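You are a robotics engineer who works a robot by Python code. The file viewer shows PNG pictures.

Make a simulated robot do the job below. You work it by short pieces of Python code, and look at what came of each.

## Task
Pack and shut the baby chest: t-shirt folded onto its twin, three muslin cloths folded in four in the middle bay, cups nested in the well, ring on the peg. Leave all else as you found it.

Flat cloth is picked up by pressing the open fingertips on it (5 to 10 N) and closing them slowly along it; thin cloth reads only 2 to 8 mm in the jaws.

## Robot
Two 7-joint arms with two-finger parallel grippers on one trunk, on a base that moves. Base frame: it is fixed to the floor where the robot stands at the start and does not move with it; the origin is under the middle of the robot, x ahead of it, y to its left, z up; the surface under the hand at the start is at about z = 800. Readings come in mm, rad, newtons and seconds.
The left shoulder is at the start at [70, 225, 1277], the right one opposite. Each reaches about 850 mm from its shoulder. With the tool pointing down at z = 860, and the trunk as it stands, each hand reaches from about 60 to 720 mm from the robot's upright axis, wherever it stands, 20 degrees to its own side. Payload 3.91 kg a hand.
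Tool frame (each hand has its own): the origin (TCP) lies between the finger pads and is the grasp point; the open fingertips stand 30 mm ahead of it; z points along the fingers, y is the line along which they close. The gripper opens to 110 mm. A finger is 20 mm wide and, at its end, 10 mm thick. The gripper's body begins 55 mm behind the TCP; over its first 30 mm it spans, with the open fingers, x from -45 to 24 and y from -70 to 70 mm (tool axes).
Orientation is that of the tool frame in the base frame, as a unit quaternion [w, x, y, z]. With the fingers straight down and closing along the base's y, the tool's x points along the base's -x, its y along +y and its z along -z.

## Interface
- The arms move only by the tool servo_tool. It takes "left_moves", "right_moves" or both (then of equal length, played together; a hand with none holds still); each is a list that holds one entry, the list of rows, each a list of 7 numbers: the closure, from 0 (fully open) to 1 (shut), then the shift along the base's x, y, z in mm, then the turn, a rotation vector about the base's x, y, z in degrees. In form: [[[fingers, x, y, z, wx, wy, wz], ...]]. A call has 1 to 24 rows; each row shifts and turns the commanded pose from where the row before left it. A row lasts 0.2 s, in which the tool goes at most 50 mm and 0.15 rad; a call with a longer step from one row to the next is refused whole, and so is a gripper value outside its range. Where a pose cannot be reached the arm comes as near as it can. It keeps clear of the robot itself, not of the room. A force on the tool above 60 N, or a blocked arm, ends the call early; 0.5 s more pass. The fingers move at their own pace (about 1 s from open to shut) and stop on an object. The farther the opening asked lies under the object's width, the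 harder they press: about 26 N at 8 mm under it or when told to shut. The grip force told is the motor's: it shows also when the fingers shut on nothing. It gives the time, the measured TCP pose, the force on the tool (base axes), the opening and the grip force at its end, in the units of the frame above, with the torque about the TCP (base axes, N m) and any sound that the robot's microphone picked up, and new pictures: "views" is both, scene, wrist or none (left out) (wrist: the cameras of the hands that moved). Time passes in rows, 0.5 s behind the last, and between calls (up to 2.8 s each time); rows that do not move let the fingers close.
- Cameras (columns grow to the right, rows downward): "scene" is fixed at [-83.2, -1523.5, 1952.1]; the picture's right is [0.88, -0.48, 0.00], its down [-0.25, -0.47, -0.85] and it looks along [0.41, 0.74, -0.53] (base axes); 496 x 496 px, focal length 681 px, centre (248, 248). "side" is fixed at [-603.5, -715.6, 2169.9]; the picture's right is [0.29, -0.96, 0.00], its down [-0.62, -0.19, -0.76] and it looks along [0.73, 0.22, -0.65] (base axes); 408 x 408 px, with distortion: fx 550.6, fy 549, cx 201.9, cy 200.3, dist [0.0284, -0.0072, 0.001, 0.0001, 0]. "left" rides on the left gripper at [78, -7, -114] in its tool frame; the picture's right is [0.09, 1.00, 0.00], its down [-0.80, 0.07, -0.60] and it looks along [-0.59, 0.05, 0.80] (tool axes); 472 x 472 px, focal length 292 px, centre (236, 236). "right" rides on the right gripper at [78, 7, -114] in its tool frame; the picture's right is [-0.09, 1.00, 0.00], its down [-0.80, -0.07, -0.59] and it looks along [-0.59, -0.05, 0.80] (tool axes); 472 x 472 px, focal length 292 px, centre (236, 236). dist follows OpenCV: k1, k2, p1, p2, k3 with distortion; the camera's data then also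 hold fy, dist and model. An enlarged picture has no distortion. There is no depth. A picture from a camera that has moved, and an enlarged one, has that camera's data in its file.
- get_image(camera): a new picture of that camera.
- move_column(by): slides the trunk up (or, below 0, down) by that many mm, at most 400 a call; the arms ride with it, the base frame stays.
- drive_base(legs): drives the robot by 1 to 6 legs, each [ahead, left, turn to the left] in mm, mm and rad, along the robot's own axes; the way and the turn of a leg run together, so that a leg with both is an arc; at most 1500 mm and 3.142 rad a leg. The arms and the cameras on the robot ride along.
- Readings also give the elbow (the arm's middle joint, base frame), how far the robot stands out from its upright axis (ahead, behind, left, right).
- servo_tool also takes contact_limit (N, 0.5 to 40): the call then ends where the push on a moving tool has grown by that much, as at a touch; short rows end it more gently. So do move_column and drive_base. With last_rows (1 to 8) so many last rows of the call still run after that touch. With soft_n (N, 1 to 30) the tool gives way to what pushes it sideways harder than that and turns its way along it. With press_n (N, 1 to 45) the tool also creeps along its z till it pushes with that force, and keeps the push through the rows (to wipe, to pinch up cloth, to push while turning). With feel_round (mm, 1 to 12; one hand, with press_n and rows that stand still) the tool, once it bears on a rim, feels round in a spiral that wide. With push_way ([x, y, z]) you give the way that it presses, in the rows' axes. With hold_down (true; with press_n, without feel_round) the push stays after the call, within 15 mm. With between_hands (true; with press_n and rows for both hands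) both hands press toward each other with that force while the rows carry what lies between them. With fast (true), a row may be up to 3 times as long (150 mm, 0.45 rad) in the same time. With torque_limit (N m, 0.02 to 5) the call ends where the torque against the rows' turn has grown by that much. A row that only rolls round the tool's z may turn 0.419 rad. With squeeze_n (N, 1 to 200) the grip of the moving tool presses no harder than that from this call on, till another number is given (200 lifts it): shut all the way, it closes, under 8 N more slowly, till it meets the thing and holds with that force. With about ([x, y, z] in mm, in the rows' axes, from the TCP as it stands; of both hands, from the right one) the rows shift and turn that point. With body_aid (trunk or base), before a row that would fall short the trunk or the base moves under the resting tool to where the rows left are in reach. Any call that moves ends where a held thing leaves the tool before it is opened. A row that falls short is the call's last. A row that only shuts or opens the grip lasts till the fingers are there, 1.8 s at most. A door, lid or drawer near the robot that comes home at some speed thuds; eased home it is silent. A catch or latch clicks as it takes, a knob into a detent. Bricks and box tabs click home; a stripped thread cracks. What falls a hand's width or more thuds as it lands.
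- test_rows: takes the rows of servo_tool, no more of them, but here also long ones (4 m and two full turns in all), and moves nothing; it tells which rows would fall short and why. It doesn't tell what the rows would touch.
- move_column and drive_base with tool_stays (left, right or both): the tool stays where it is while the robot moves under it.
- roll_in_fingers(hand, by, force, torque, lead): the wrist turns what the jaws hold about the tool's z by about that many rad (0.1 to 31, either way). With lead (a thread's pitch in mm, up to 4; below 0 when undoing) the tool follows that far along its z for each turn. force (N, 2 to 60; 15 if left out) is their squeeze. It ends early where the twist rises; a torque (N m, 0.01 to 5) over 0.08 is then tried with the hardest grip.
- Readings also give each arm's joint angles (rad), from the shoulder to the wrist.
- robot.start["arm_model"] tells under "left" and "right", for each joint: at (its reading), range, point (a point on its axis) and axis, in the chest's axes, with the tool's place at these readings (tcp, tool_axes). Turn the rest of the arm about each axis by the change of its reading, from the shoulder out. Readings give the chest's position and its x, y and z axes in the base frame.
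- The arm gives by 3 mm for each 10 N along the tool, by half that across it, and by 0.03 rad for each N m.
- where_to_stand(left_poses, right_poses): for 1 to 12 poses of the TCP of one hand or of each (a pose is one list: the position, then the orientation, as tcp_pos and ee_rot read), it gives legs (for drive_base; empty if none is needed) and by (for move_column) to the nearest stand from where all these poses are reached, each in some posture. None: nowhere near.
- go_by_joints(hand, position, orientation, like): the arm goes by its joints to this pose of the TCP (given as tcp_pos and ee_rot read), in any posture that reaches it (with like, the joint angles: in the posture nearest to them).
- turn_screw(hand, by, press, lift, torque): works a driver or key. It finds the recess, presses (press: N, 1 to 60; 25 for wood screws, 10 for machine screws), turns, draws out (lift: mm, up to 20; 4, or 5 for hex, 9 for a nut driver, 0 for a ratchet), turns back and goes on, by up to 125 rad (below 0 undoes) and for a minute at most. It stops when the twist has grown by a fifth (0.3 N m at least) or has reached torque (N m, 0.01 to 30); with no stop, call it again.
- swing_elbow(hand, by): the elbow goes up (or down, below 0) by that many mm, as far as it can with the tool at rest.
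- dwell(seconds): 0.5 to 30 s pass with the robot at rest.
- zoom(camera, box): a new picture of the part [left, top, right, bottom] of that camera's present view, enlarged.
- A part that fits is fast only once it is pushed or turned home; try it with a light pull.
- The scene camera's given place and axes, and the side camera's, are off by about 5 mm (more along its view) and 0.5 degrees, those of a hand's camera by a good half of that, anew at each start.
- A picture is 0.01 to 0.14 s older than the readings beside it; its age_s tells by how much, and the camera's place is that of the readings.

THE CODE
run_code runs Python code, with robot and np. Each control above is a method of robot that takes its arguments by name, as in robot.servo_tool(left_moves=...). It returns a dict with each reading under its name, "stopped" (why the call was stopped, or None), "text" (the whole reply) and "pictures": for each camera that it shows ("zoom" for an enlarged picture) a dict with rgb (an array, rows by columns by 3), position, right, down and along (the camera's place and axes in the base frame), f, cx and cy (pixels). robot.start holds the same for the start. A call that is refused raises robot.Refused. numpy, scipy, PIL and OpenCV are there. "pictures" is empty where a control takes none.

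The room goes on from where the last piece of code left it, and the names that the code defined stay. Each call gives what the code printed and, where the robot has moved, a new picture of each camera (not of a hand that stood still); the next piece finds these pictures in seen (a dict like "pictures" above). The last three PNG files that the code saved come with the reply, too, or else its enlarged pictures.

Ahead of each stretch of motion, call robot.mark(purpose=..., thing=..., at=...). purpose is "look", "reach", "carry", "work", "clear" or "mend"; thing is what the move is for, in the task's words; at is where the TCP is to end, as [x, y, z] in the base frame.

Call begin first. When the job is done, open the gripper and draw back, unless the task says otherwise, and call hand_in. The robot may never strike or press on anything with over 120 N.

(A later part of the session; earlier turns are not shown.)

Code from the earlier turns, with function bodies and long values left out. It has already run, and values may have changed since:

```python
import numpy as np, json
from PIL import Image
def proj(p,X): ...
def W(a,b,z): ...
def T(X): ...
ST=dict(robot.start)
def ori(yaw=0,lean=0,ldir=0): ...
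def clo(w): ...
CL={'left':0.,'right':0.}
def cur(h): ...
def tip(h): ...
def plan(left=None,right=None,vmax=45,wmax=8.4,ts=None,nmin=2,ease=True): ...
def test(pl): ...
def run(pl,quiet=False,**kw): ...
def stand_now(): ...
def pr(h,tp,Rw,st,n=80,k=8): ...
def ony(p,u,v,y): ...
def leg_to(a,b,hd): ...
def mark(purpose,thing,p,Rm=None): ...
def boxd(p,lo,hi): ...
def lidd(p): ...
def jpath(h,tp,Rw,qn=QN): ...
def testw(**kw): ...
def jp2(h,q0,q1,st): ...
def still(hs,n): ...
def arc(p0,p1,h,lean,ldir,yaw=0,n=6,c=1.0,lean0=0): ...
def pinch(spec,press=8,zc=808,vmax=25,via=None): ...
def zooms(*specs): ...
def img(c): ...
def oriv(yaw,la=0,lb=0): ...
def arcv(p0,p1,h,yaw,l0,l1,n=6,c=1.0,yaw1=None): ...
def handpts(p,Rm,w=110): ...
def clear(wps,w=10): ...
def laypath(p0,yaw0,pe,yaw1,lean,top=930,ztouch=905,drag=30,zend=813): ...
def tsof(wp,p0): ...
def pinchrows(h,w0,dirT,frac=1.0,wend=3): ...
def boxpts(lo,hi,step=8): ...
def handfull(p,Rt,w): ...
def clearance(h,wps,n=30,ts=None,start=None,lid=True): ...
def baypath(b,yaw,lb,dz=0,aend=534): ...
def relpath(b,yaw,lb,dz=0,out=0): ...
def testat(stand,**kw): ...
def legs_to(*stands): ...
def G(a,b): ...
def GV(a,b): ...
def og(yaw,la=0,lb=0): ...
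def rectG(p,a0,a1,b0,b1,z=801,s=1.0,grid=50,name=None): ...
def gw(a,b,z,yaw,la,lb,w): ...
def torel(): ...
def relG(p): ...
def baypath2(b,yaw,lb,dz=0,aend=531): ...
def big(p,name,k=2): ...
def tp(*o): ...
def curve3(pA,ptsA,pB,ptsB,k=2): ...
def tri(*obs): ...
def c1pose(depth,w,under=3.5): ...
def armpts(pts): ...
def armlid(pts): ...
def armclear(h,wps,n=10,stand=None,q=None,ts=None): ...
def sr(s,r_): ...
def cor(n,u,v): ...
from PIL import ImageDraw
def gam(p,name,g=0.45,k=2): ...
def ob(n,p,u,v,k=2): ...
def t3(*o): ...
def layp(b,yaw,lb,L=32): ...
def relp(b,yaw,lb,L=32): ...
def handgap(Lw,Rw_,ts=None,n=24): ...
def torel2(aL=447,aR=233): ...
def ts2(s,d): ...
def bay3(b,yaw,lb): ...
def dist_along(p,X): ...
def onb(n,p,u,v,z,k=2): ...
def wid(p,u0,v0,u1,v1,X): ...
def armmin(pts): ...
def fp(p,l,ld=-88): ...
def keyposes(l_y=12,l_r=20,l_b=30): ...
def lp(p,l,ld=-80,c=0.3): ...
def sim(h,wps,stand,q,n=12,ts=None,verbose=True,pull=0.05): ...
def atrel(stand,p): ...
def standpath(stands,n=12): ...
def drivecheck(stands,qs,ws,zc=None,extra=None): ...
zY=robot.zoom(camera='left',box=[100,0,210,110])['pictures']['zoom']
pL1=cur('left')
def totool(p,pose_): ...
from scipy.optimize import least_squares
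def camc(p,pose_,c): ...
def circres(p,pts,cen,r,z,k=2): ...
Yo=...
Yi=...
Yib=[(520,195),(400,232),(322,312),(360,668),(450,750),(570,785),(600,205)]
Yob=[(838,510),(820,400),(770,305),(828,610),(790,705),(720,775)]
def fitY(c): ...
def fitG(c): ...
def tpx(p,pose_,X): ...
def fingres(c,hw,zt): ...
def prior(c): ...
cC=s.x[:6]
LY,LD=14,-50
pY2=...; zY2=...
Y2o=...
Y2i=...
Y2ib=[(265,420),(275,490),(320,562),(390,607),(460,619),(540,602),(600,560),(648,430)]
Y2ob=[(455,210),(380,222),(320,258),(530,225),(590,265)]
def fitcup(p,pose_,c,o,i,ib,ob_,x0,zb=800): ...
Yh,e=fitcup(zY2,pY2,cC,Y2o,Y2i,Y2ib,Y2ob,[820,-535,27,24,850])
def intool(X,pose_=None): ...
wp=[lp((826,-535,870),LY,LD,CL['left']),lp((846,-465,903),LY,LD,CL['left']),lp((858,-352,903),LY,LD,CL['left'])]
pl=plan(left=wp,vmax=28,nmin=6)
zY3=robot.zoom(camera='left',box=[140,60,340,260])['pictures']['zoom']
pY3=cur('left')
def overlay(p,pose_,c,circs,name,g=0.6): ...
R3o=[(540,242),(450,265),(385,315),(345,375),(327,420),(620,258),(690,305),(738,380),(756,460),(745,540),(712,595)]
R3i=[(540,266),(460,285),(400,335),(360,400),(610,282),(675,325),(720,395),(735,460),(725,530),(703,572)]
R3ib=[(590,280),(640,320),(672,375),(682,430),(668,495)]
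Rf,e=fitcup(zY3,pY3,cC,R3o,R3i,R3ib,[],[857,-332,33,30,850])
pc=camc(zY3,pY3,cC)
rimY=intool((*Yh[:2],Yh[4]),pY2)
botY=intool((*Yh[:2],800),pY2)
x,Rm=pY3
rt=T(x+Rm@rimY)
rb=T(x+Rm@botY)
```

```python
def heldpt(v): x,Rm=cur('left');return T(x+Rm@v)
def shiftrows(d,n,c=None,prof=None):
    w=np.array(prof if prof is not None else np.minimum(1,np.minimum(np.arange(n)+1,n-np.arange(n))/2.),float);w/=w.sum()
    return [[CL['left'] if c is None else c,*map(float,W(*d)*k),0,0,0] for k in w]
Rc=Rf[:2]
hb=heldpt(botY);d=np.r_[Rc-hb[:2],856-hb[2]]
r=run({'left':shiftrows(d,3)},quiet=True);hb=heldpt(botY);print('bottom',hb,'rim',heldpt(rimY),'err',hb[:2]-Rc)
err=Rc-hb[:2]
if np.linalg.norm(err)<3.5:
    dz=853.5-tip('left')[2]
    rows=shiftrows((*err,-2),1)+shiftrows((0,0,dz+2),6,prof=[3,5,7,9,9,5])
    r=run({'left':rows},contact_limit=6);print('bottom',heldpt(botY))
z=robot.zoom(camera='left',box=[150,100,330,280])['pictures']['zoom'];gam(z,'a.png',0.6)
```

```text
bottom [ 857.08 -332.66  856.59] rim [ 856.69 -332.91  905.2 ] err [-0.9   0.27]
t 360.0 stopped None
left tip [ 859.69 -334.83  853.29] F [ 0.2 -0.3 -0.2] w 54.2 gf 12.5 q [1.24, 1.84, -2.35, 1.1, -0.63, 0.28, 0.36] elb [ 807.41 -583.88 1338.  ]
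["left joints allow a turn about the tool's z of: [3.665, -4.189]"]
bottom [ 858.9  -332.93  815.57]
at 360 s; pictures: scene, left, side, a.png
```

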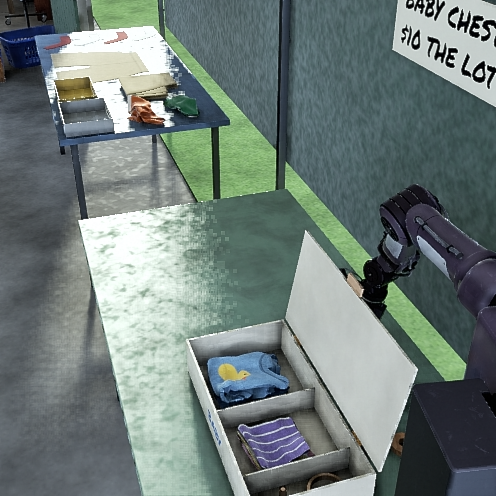

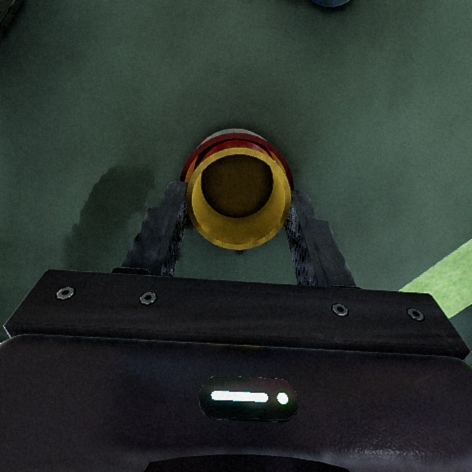

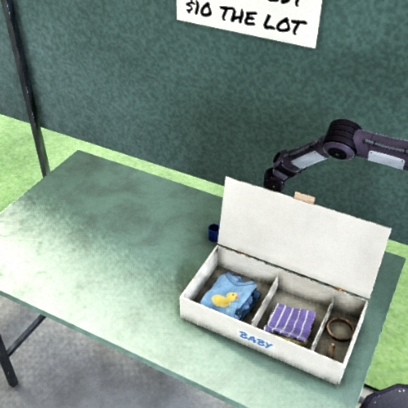

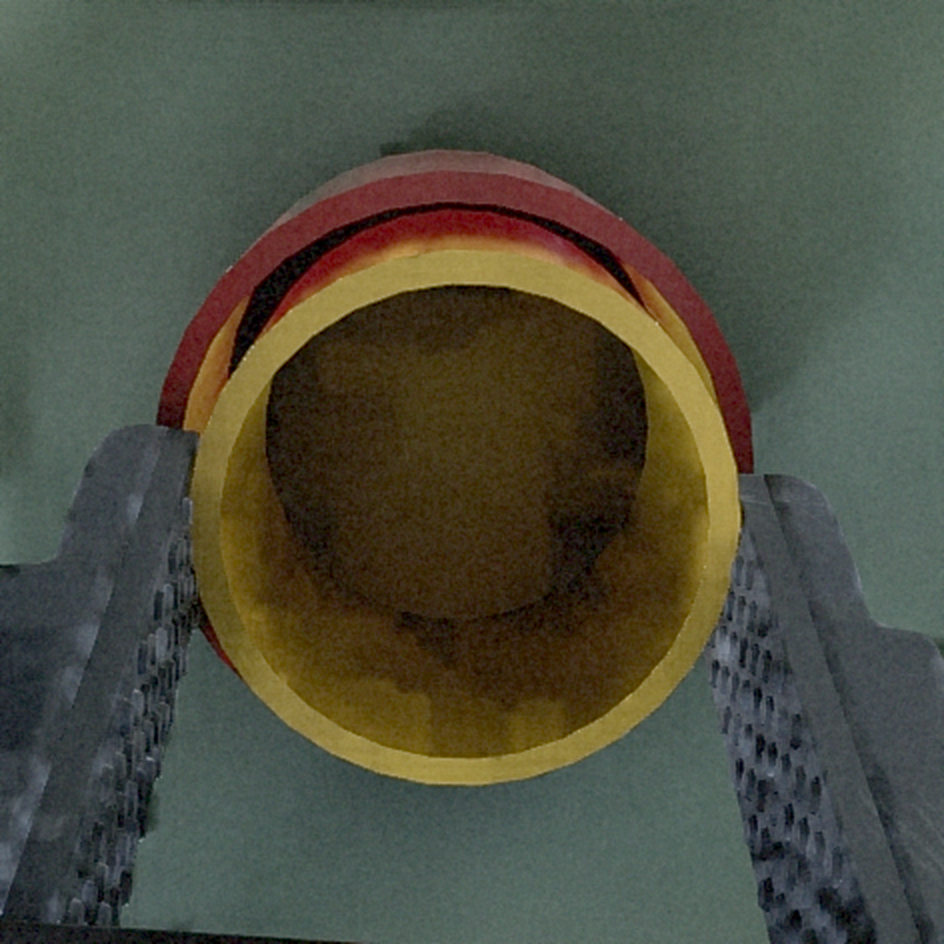

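```python
st=stand_now();print(st)
for l,ld in((22,-70),(26,-70),(26,-62),(30,-70)):
    print(l,ld)
    wp=[lp((857,-331,872),LY+2,LD-3,clo(64)),lp((835,-268,884),(LY+l)/2+2,(LD+ld)/2,clo(62)),lp((812,-208,868),l,ld,clo(60))]
    q1,_=sim('left',wp,st,np.array(ST['left_joint angles']),8)
    q2,_=sim('left',[lp((810,-204,838),l,ld,clo(60))],st,q1,3)
    testw(left=wp+[lp((810,-204,838),l,ld)])
```

```text
(np.float64(700.5103503740957), np.float64(-1089.2820291452356), np.float64(-11.528621537892787), 1328.5)
22 -70
 err 0 amax 975 armlid 6 handlid 30 wall 84 q [-0.35, 1.3, -1.93, 0.28, 0.51, 0.56, 1.14] elb [ 831. -596. 1238.]
 err 9 amax 904 armlid 11 handlid 31 wall 68 q [-0.38, 1.24, -1.36, 0.26, 0.0, 0.66, 0.51] elb [ 831. -603. 1220.]
left hand would fall short: row 4 (row 4: the arm is stretched; short by 9.0 mm and 0.0 rad; the last pose is in reach with the trunk moved by -50.0 mm; with body_aid the robot looks for a place from which the rows are in reach)
26 -70
 err 0 amax 975 armlid 22 handlid 36 wall 83 q [0.14, 1.4, -2.41, 0.55, 0.39, 0.41, 1.06] elb [ 867. -594. 1263.]
 err 0 amax 927 armlid 21 handlid 38 wall 68 q [-0.29, 1.22, -1.84, 0.23, 0.28, 0.56, 0.95] elb [ 830. -606. 1213.]
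every row is in reach
26 -62
 err 0 amax 975 armlid 33 handlid 42 wall 89 q [0.08, 1.38, -2.34, 0.48, 0.35, 0.51, 1.18] elb [ 865. -596. 1255.]
 err 2 amax 923 armlid 26 handlid 43 wall 73 q [-0.25, 1.17, -1.63, 0.13, -0.0, 0.69, 0.77] elb [ 833. -613. 1197.]
every row is in reach
30 -70
 err 0 amax 975 armlid 38 handlid 39 wall 83 q [0.39, 1.47, -2.46, 0.7, 0.15, 0.34, 0.83] elb [ 876. -592. 1282.]
 err 0 amax 943 armlid 37 handlid 40 wall 69 q [-0.01, 1.31, -2.16, 0.47, 0.22, 0.39, 0.96] elb [ 859. -600. 1236.]
every row is in reach
at 360 s; pictures: scene, side
```

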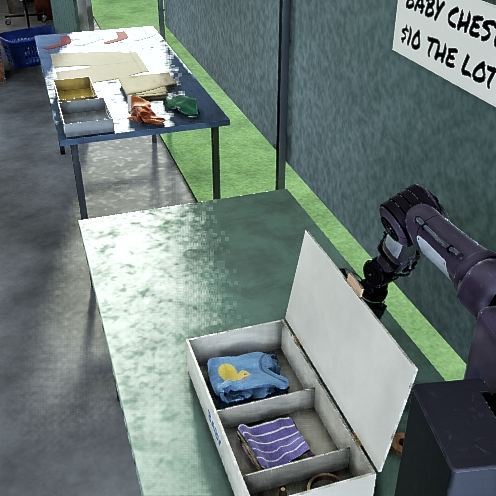

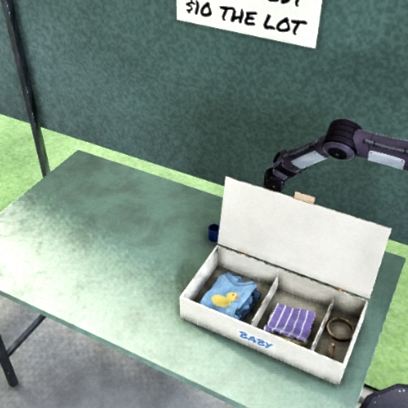

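```python
LB,LDB=32,-68
mark('clear','yellow cup',(857,-331,872),ori(-50,LY,LD))
r=run({'left':[[clo(64),0,0,0,0,0,0]]},quiet=True);print(r['left_grip_width'])
wp=[lp((857,-331,872),LY+3,LD-3,clo(64)),lp((836,-270,886),26,-61,clo(62)),lp((813,-211,872),LB,LDB,clo(60))]
sim('left',wp,st,np.array(ST['left_joint angles']),8)
pl=plan(left=wp,vmax=26,nmin=6)
mark('reach','blue cup',(810,-204,838),wp[-1][1])
r=run(pl)
zB1=robot.zoom(camera='left',box=[160,100,320,260])['pictures']['zoom'];pB1=cur('left');gam(zB1,'a.png',0.55)
```

```text
64.3
 err 0 amax 977 armlid 51 handlid 43 wall 88 q [0.56, 1.51, -2.47, 0.78, -0.01, 0.3, 0.71] elb [ 876. -590. 1295.]
t 363.8 stopped None
left tip [ 813.02 -211.14  872.47] F [0.1 0.4 1.5] w 61.2 gf 0.0 q [0.63, 1.52, -2.58, 0.79, 0.03, 0.3, 0.73] elb [ 877.83 -591.89 1297.  ]
["left joints allow a turn about the tool's z of: [3.665, -2.269]"]
at 364 s; pictures: scene, left, side, a.png
```

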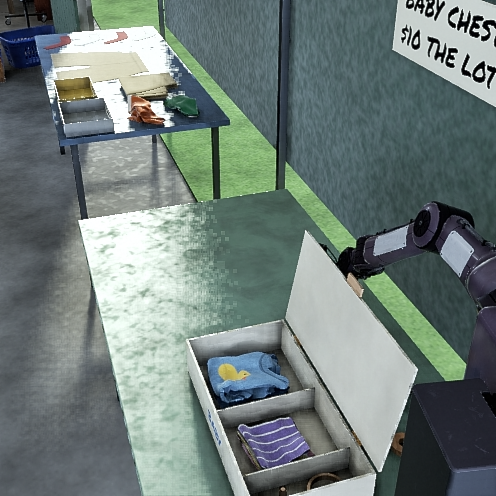

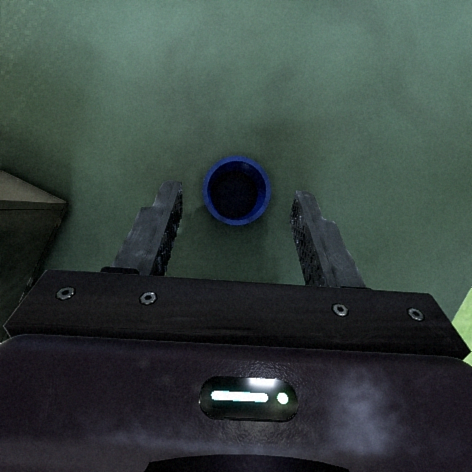

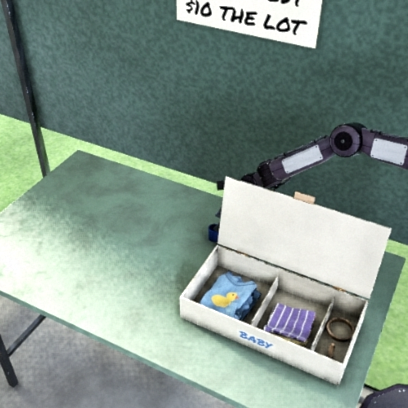

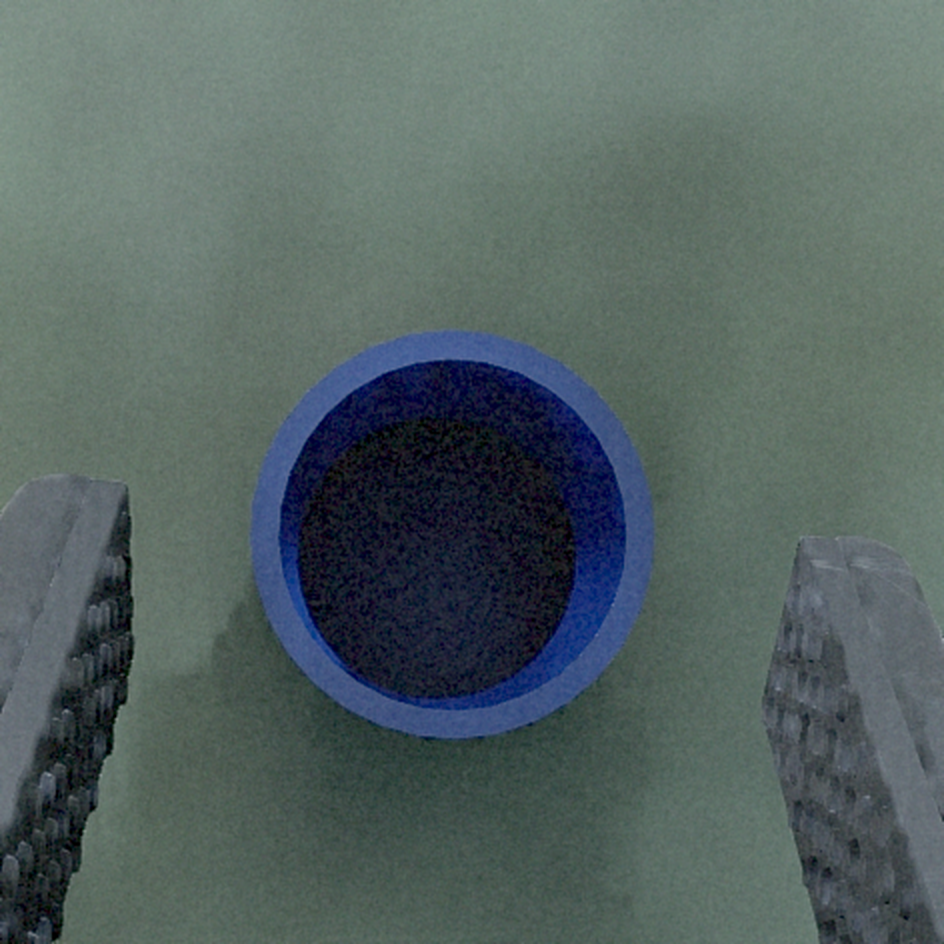

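```python
B1o=[(452,330),(350,360),(280,430),(251,535),(280,640),(350,710),(455,739),(555,710),(627,640),(655,535),(627,432),(555,358)]
B1i=[(452,360),(365,385),(302,448),(279,535),(302,622),(365,686),(452,710),(540,686),(603,622),(626,535),(603,447),(540,384)]
B1b=[(437,418),(340,460),(299,560),(340,660),(437,699),(535,660),(577,560),(535,460)]
Bf,e=fitcup(zB1,pB1,cC,B1o,B1i,B1b,[],[810,-204,22,19,850]);print(Bf,e)
u=-np.array([np.cos(np.radians(LDB)),np.sin(np.radians(LDB))])
Pb=(*(Bf[:2]+2.5*u),Bf[4]-11)
wp=[lp((*(Bf[:2]+1*u),856),LB,LDB,clo(60)),lp(Pb,LB,LDB,clo(58))]
sim('left',wp,stand_now(),np.array(ST['left_joint angles']),4)
pl=plan(left=wp,vmax=14,nmin=4);t=test(pl)
if 'every row' in t['text'] and abs(Bf[4]-849)<3:
    r=run(pl,quiet=True);print(tip('left'),Pb)
    if not r['stopped']: r=run({'left':[[clo(35),0,0,0,0,0,0]]},squeeze_n=12)
    zB2=robot.zoom(camera='left',box=[160,120,320,280])['pictures']['zoom'];pB2=cur('left');gam(zB2,'a.png',0.55)
```

```text
[ 810.64 -204.43   21.88   18.74  848.09] 0.12491506010726015
 err 0 amax 948 armlid 45 handlid 41 wall 70 q [0.04, 1.31, -2.17, 0.49, 0.13, 0.38, 0.94] elb [ 864. -601. 1235.]
4 rows: every row is in reach
[ 810.09 -202.07  836.64] (np.float64(809.7077233942781), np.float64(-202.11156827631035), np.float64(837.0929941886039))
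t 367.0 stopped None
left tip [ 810.23 -201.74  837.14] F [-0.8  0.6  1.2] w 43.2 gf 10.2 q [0.12, 1.29, -2.44, 0.48, 0.26, 0.35, 1.14] elb [ 869.87 -604.44 1231.  ]
["left joints allow a turn about the tool's z of: [4.189, -3.491]"]
at 367 s; pictures: scene, left, side, a.png
```

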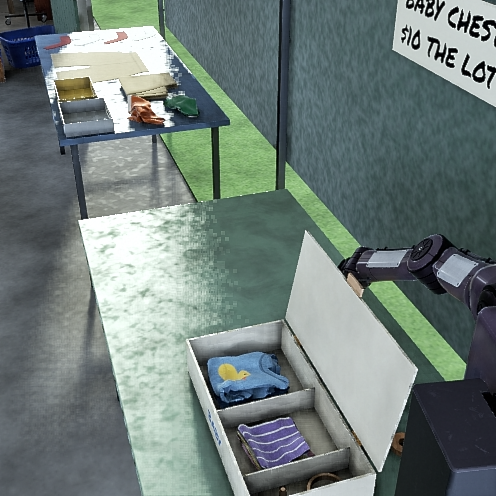

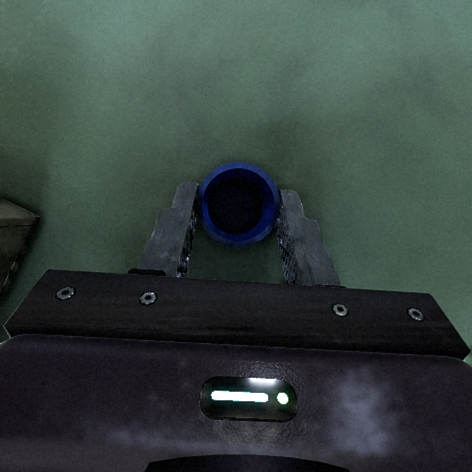

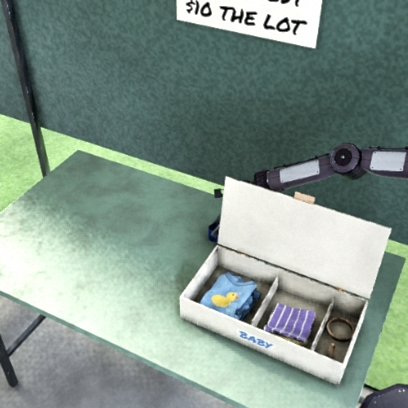

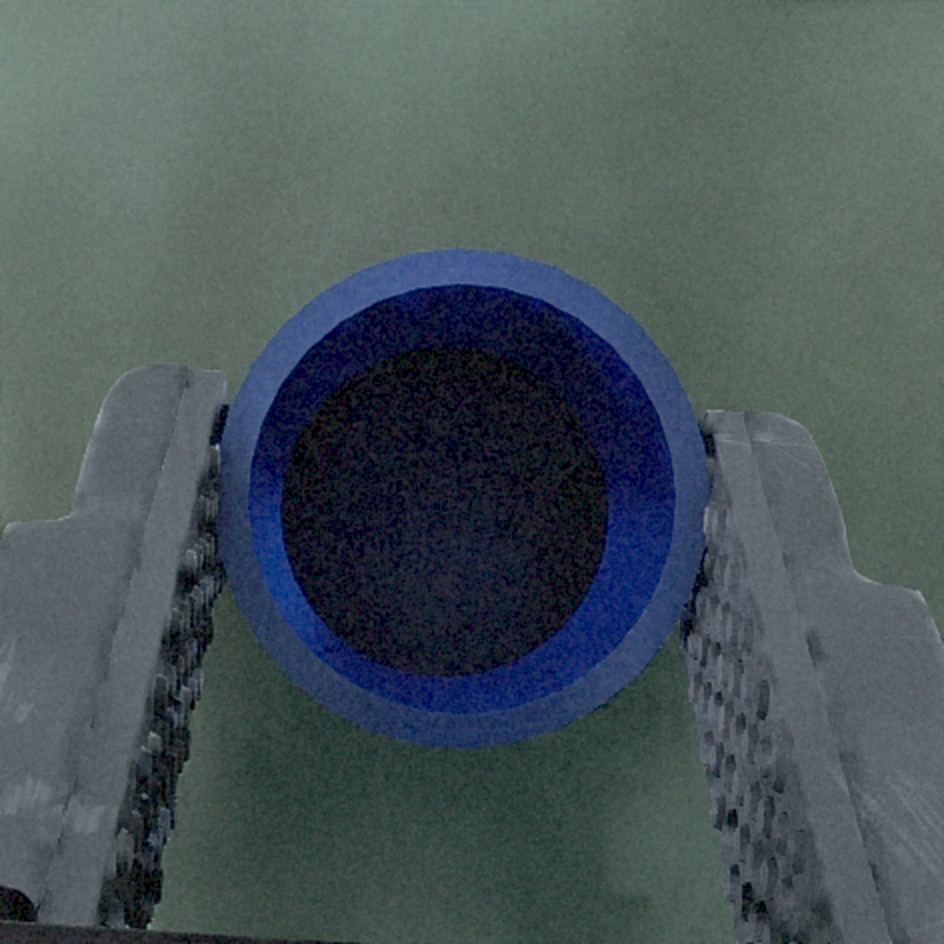

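```python
B2o=[(462,248),(340,282),(250,372),(218,497),(250,622),(340,713),(465,748),(588,714),(677,622),(709,500),(677,375),(585,282)]
B2i=[(462,284),(357,312),(277,392),(249,497),(277,604),(357,684),(463,714),(570,685),(647,605),(675,500),(647,392),(568,312)]
B2b=[(445,347),(330,395),(282,510),(330,628),(445,676),(561,628),(608,512),(561,395)]
Bh,e=fitcup(zB2,pB2,cC,B2o,B2i,B2b,[],[810,-204,22,19,850]);print(Bh,e)
rimB=intool((*Bh[:2],Bh[4]),pB2);botB=intool((*Bh[:2],800),pB2);off=tip('left')-np.r_[Bh[:2],800];print(rimB,off)
c=CL['left']
wp=[lp((813,-207,872),LB,LDB,c),lp((830,-255,906),LB,LDB,c),lp((*(Rc+off[:2]+[0,3]),863+off[2]),LB,LDB,c)]
sim('left',wp,stand_now(),np.array(ST['left_joint angles']),8)
pl=plan(left=wp,vmax=24,nmin=6);t=test(pl)
if 'every row' in t['text']:
    mark('carry','blue cup, into the yellow cup',(*(Rc+off[:2]),859),wp[-1][1])
    r=run(pl)
    zB3=robot.zoom(camera='left',box=[160,110,320,270])['pictures']['zoom'];pB3=cur('left');gam(zB3,'a.png',0.55)
    hr,hb=heldpt(rimB),heldpt(botB);print(hr,hb)
    overlay(zB3,pB3,cC,[(*Rc,Rf[2],Rf[4]),(*Rc,Yh[3],851.5),(*hr[:2],Bh[2],hr[2]),(*hb[:2],Bh[3],hb[2]+3)],'b.png')
```

```text
[ 811.38 -204.09   21.79   18.77  848.19] 0.14665586483607312
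[ 3.69  0.16 19.27] [-1.15  2.35 37.14]
 err 0 amax 979 armlid 46 handlid 43 wall 80 q [0.6, 1.91, -1.86, 1.45, -0.53, -0.13, 0.32] elb [ 822. -589. 1394.]
10 rows: every row is in reach
t 370.0 stopped None
left tip [ 855.81 -327.98  900.44] F [-0.2  0.8 -0.7] w 43.2 gf 10.1 q [0.49, 1.91, -1.81, 1.46, -0.49, -0.12, 0.36] elb [ 832.3  -592.73 1399.  ]
["left joints allow a turn about the tool's z of: [3.665, -3.84]"]
[ 856.97 -330.34  911.49] [ 856.97 -330.34  863.3 ]
at 370 s; pictures: scene, left, side, a.png, b.png
```

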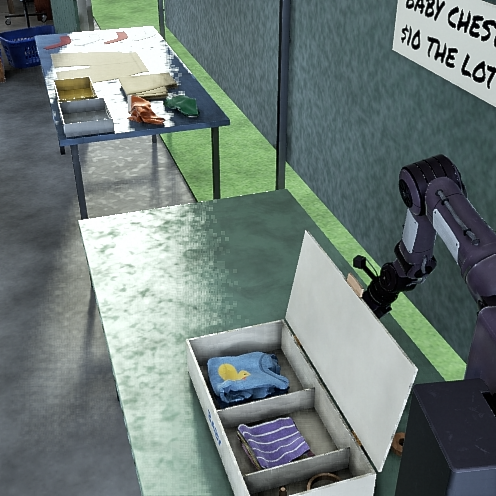

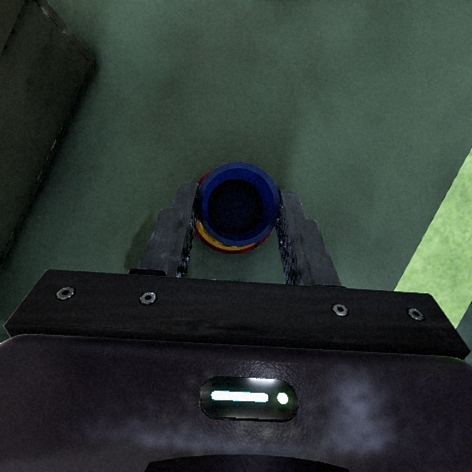

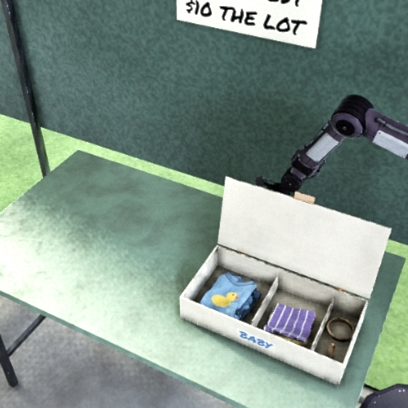

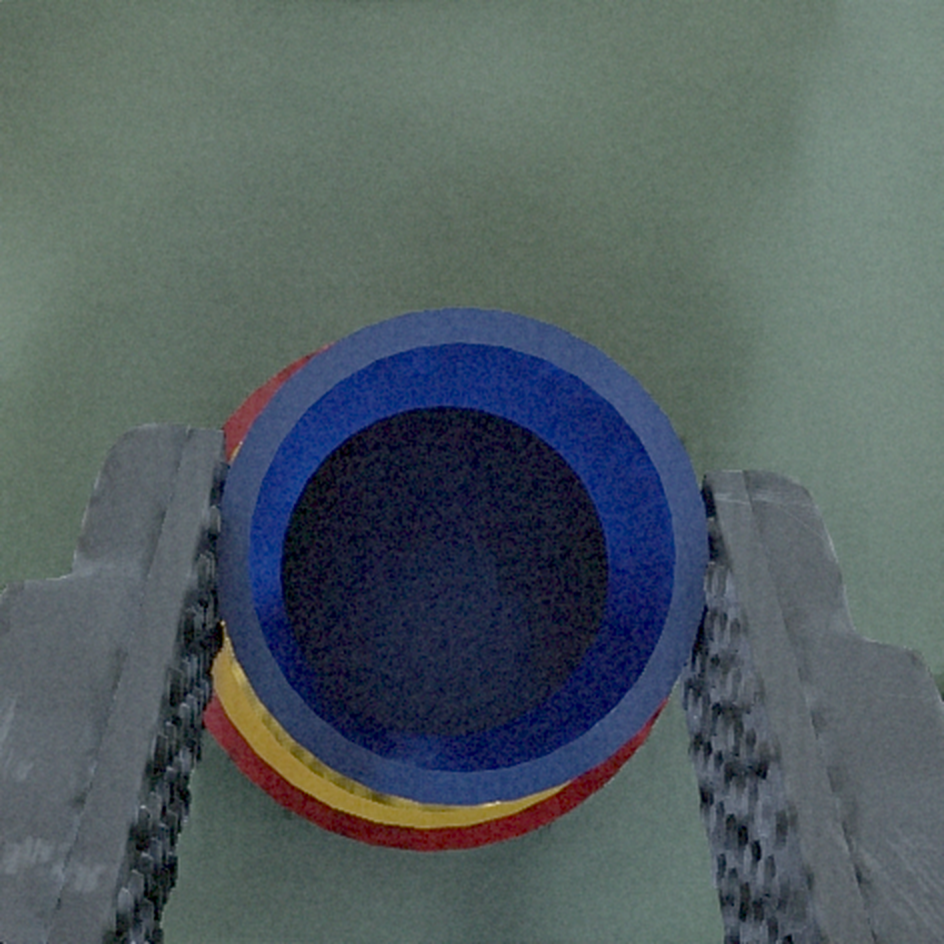

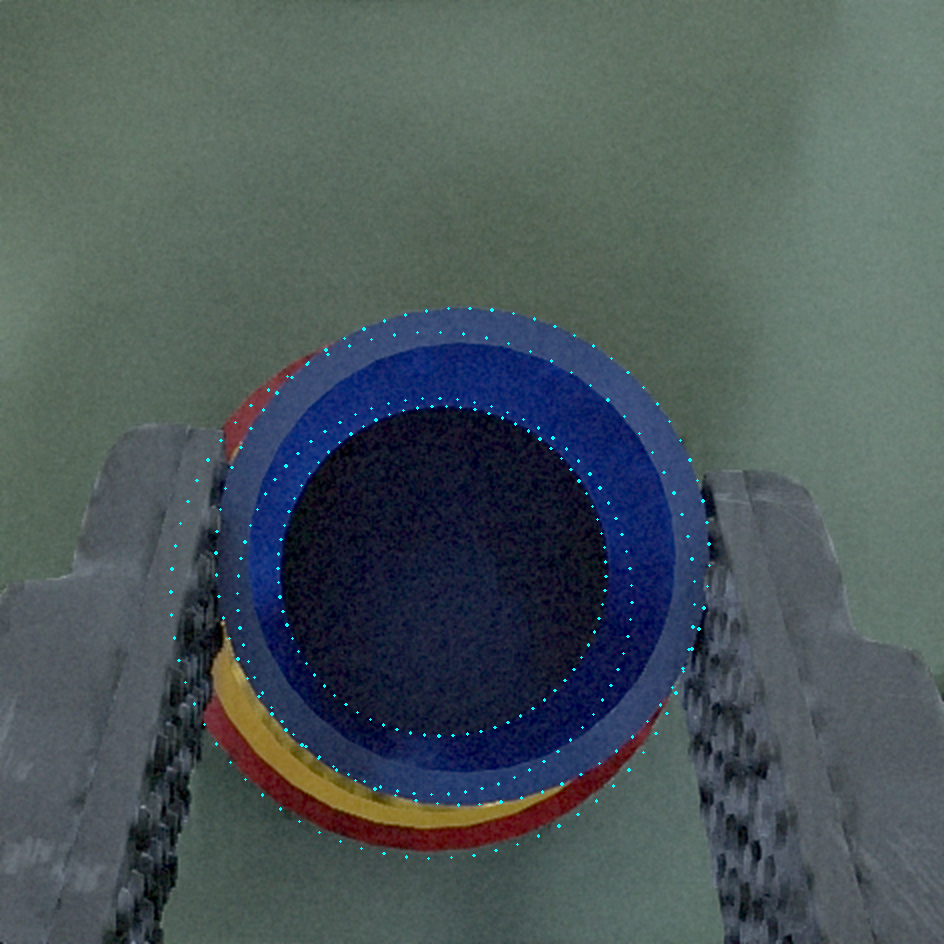

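```python
pc=camc(zB3,pB3,cC)
Y3o=[(213,680),(250,742),(310,792),(370,819),(430,828),(500,817),(565,786),(232,457)]
Y3i=[(232,668),(262,718),(320,772),(380,799)]
R4o=[(205,722),(250,778),(310,822),(370,844),(435,851),(510,838),(580,802),(640,745),(668,705),(230,418),(275,376),(325,347)]
sY=least_squares(lambda x:np.r_[circres(pc,Y3o,x,27.25,851.5),circres(pc,Y3i,x,24.27,851.5)],Rc);print(sY.x,sY.fun)
sR=least_squares(lambda x:circres(pc,R4o,x[:2],x[2],848.3),[*Rc,32.7]);print(sR.x,sR.fun)
overlay(zB3,pB3,cC,[(*sR.x,848.3),(*sY.x,Yh[3],851.5),(*sY.x,Yh[2],851.5)],'b.png')
```

```text
[ 856.87 -334.51] [-0.04 -0.25 -0.43 -0.11  0.29  0.68  1.32  2.01  0.25 -0.23 -0.22  0.17]
[ 857.31 -332.2    32.71] [ 0.04 -0.02  0.09  0.04  0.01 -0.08 -0.23 -0.09  0.31  0.   -0.03 -0.04]
at 370 s; pictures: b.png
```

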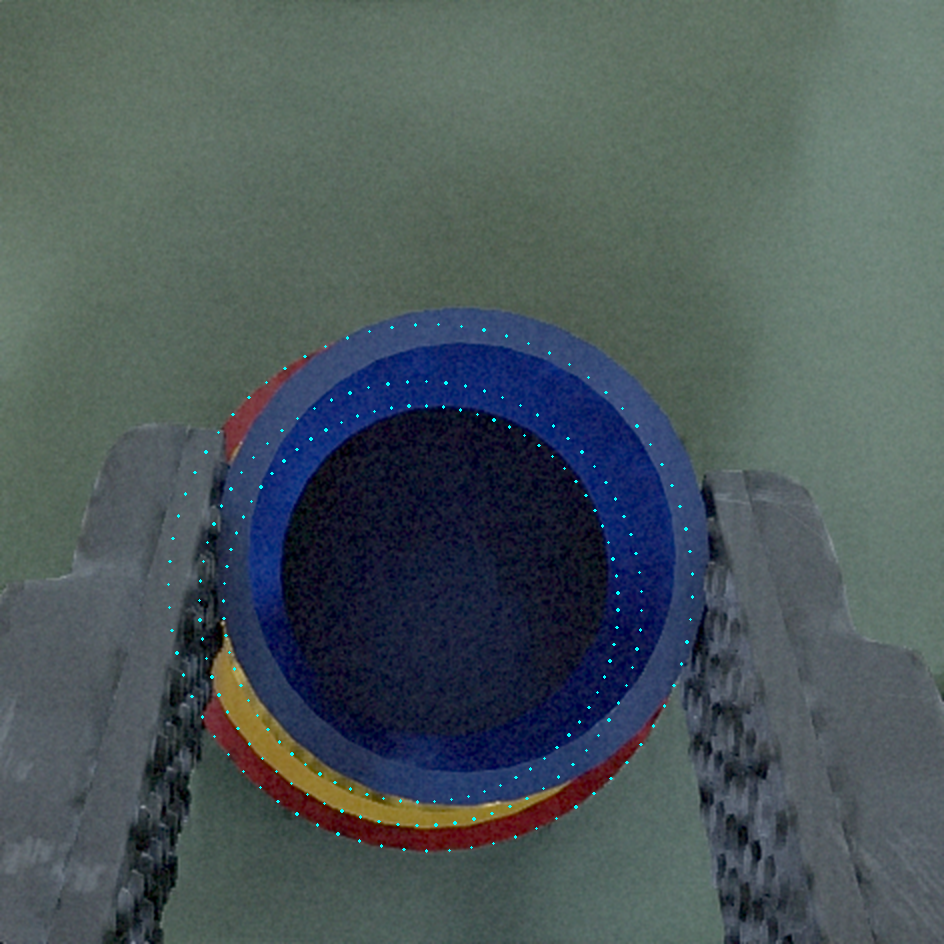

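```python
sY2=least_squares(lambda x:np.r_[circres(pc,Y3o[:-1],x,27.25,851.5),circres(pc,Y3i,x,24.27,851.5)],Rc);print(sY2.x,sY2.fun)
Yn=np.array([857.4,-334.3])
hb=heldpt(botB);d=np.r_[Yn-hb[:2],857.5-hb[2]]
r=run({'left':shiftrows(d,2)},quiet=True);hb=heldpt(botB);err=Yn-hb[:2];print('bottom',hb,'err',err)
if np.linalg.norm(err)<3.5:
    dz=859-tip('left')[2]
    rows=shiftrows((*(err*0.7),-2),1)+shiftrows((0,0,dz+2),6,prof=[3,5,7,9,8,4])
    r=run({'left':rows},contact_limit=6);print('bottom',heldpt(botB))
zB4=robot.zoom(camera='left',box=[160,110,320,270])['pictures']['zoom'];pB4=cur('left');gam(zB4,'a.png',0.55)
```

```text
[ 857.52 -334.59] [ 0.35 -0.04 -0.45 -0.32 -0.08  0.16  0.71  0.66  0.01 -0.22 -0.06]
bottom [ 857.11 -334.07  857.2 ] err [ 0.29 -0.23]
t 373.4 stopped stopped in row 7 (left hand): the force on the tool changed by as much as was asked; the commanded pose now lies on the row's line, as far along as the tool got
left tip [ 855.55 -331.55  859.62] F [-0.2  1.1  1.2] w 43.2 gf 10.0 q [0.47, 1.79, -1.87, 1.38, -0.42, -0.13, 0.42] elb [ 849.69 -587.66 1368.  ]
["left joints allow a turn about the tool's z of: [3.491, -3.84]", "stopped in row 7 (left hand): the force on the tool changed by as much as was asked; the commanded pose now lies on the row's line, as far along as the tool got"]
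bottom [ 856.94 -334.12  822.5 ]
at 373 s; pictures: scene, left, side, a.png
```

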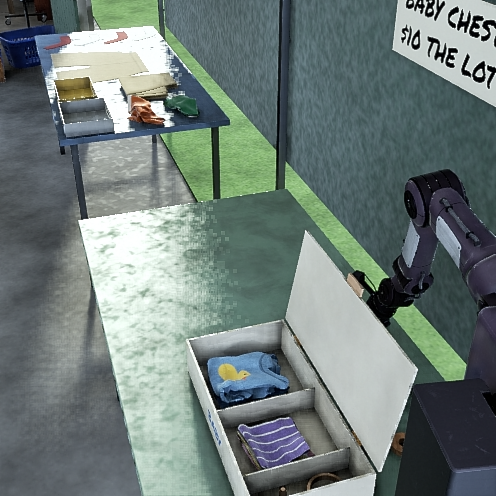

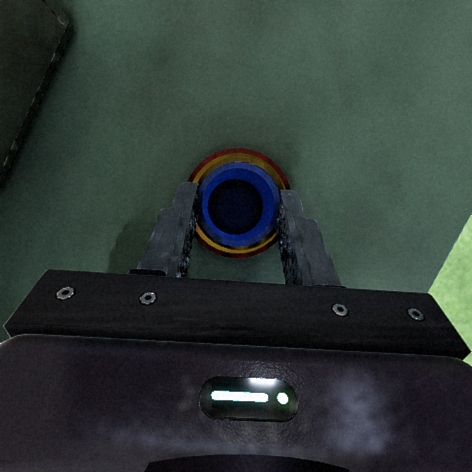

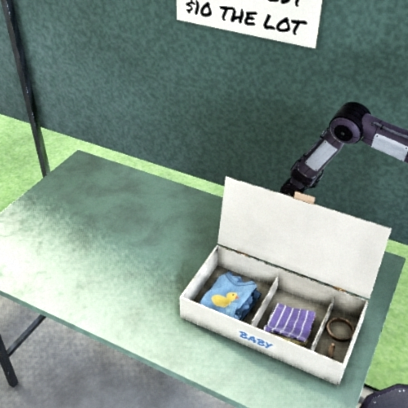

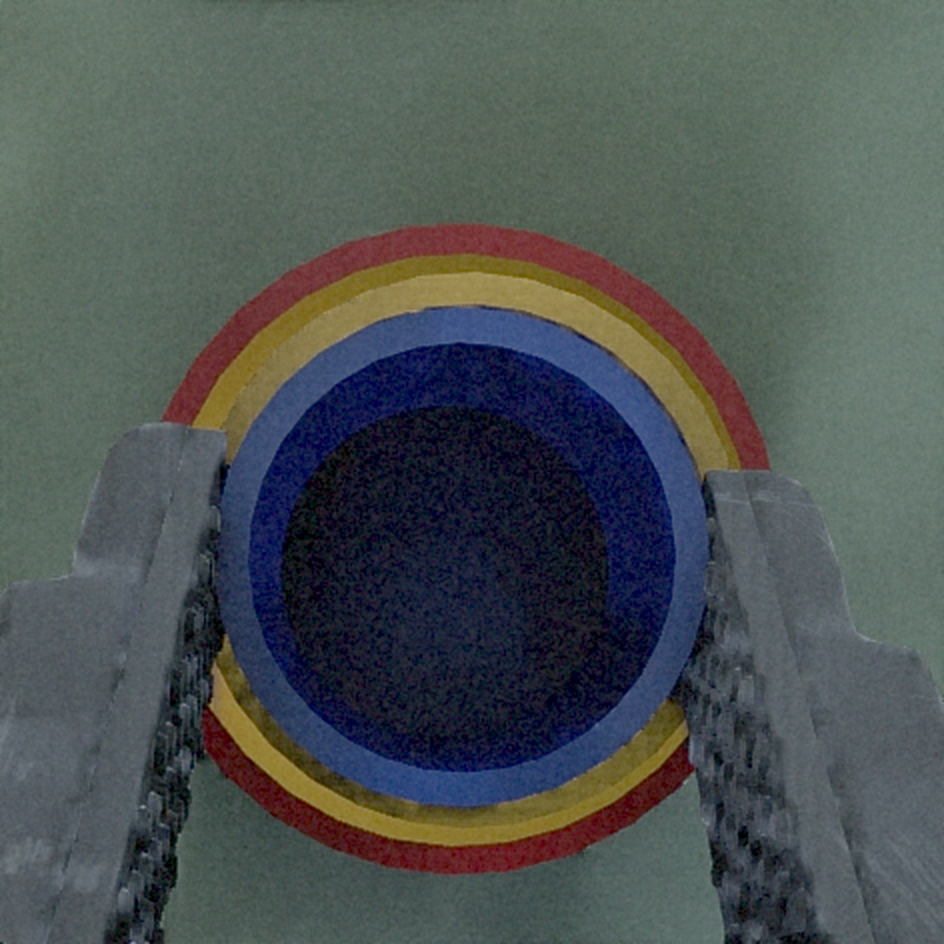

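```python
pc=camc(zB4,pB4,cC)
Y4o=[(465,272),(350,297),(255,375),(228,425),(570,297),(660,365),(715,440),(727,470),(213,705),(270,775),(350,822),(460,845),(560,822),(640,770),(685,720)]
R5o=[(460,222),(330,252),(230,322),(163,420),(590,252),(690,328),(768,465),(205,750),(290,825),(380,865),(460,874),(560,858),(640,815),(693,768)]
print('yellow',least_squares(lambda x:circres(pc,Y4o,x[:2],27.25,x[2]),[*Rc,851]).x)
sR=least_squares(lambda x:circres(pc,R5o,x[:2],32.7,x[2]),[*Rc,849]);print('red',sR.x)
Rn=sR.x[:2]
mark('clear','blue cup',tuple(tip('left')),cur('left')[1])
r=run({'left':[[clo(56),0,0,0,0,0,0]]},quiet=True);print(r['left_grip_width'],tip('left'))
LN,LDN=8,-70
u=-np.array([np.cos(np.radians(LDN)),np.sin(np.radians(LDN))])
wp=[lp((*(Rn+2*u),861),24,LDN,clo(77)),lp((*(Rn+2*u),852),14,LDN,clo(77)),lp((*(Rn+1.5*u),826),LN,LDN,clo(77))]
sim('left',wp,stand_now(),np.array(ST['left_joint angles']),8)
pl=plan(left=wp,vmax=14,wmax=5,nmin=8,ts=[0.35,0.65,1])
for x in pl['left']: x[0]=clo(77)
t=test(pl)
mark('reach','nested cups',wp[-1][0],wp[-1][1])
r=run(pl)
zN1=robot.zoom(camera='left',box=[150,110,330,290])['pictures']['zoom'];pN1=cur('left');gam(zN1,'a.png',0.55)
```

```text
yellow [ 857.14 -333.66  855.5 ]
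red [ 856.88 -332.46  847.73]
56.2 [ 856.42 -331.81  859.61]
 err 0 amax 970 armlid 51 handlid 58 wall 97 q [0.3, 1.62, -2.04, 1.01, 0.11, 0.49, 0.6] elb [ 866. -587. 1324.]
9 rows: every row is in reach
t 376.4 stopped None
left tip [ 856.3  -331.39  825.8 ] F [-0.1  1.5  1.5] w 77.3 gf 0.0 q [0.47, 1.63, -2.2, 1.02, 0.09, 0.49, 0.57] elb [ 864.81 -587.06 1326.  ]
["left joints allow a turn about the tool's z of: [3.665, -2.443]"]
at 376 s; pictures: scene, left, side, a.png
```

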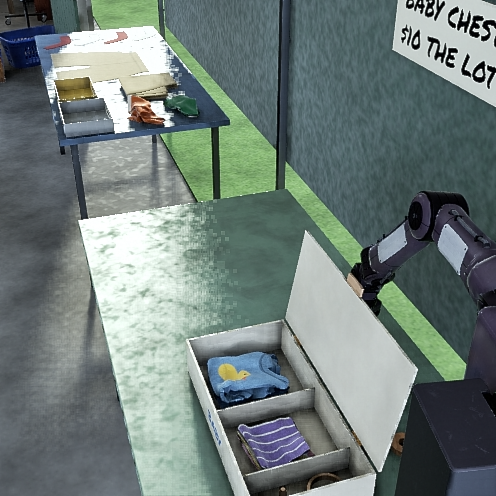

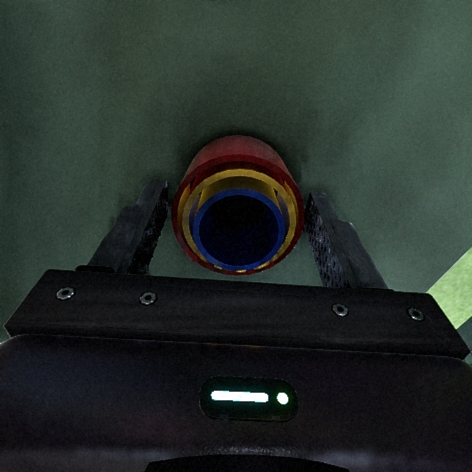

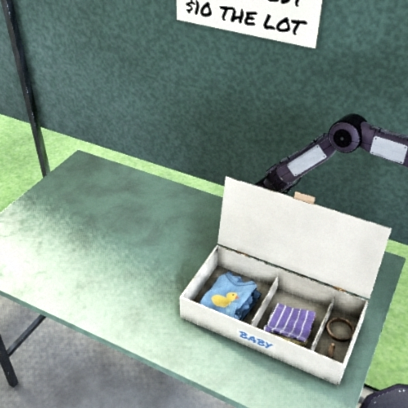

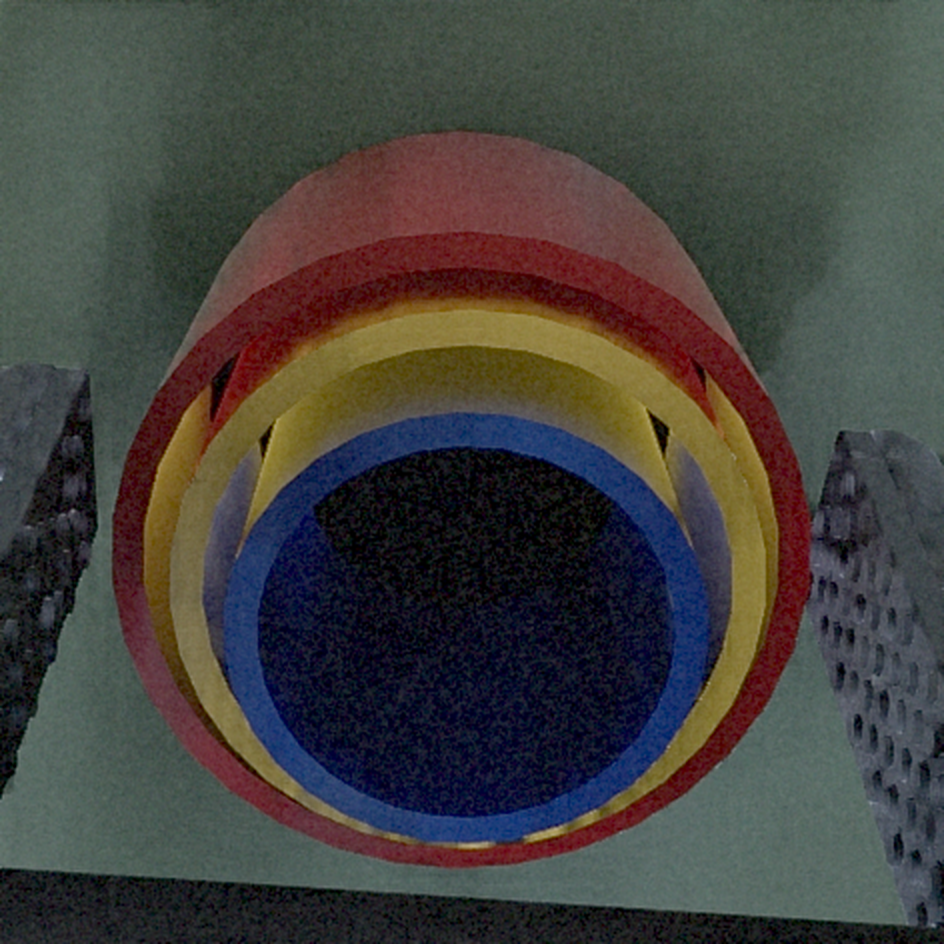

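```python
r=run({'left':[[clo(56),0,0,0,0,0,0]]},squeeze_n=15)
pc=camc(zN1,pN1,cC)
Nr=[(460,232),(350,250),(250,305),(170,385),(120,490),(113,570),(135,665),(190,752),(270,820),(370,857),(460,868),(570,852),(660,812),(740,735),(795,635),(811,540),(795,450),(745,370),(660,288),(560,243)]
Ny=[(465,309),(370,325),(280,370),(210,440),(172,540),(180,640),(228,740),(560,325),(650,370),(722,440),(765,550),(750,650),(700,735)]
Nb=[(470,412),(380,428),(295,475),(240,550),(223,630),(245,720),(305,790),(385,832),(470,843),(560,826),(640,780),(695,705),(711,625),(690,545),(635,470),(555,425)]
Nrb=[(460,131),(370,146),(290,188),(235,248),(550,147),(625,187),(680,245)]
for n,P,R_ in(('red',Nr,32.7),('yellow',Ny,27.25),('blue',Nb,21.8)):
    s=least_squares(lambda x:circres(pc,P,x[:2],R_,x[2]),[*Rn,851]);print(n,s.x,np.abs(s.fun).max())
s=least_squares(lambda x:np.r_[circres(pc,Nr,x[:2],x[2],x[3]),circres(pc,Nrb,x[:2],x[2],800)],[*Rn,32.7,849]);print('red with base',s.x,np.abs(s.fun).max())
p_=camc(zY,pL1,cC)
s=least_squares(lambda x:np.r_[circres(p_,Yo,x[:2],x[2],x[4]),circres(p_,Yi,x[:2],x[3],x[4]),circres(p_,Yib,x[:2],x[3],x[5]),circres(p_,Yob,x[:2],x[2],800)],[824,-550,27,24,850,803]);print('yellow, floor free',s.x)
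zN2=robot.zoom(camera='left',box=[150,110,330,290])['pictures']['zoom'];pN2=cur('left');gam(zN2,'a.png',0.55)
```

```text
t 378.5 stopped None
left tip [ 856.02 -331.02  825.7 ] F [-1.2  0.4  0.6] w 65.0 gf 15.2 q [0.47, 1.63, -2.2, 1.01, 0.1, 0.49, 0.58] elb [ 864.98 -588.04 1325.  ]
["left joints allow a turn about the tool's z of: [3.665, -2.443]"]
red [ 857.31 -333.58  847.9 ] 0.3543799485551915
yellow [ 857.64 -333.49  851.28] 0.40697539736212107
blue [ 858.36 -334.95  856.68] 0.19027982861180348
red with base [ 856.81 -332.53   32.1   850.34] 0.37611210076754986
yellow, floor free [ 820.   -534.14   27.11   24.09  850.34  804.82]
at 379 s; pictures: scene, left, side, a.png
```

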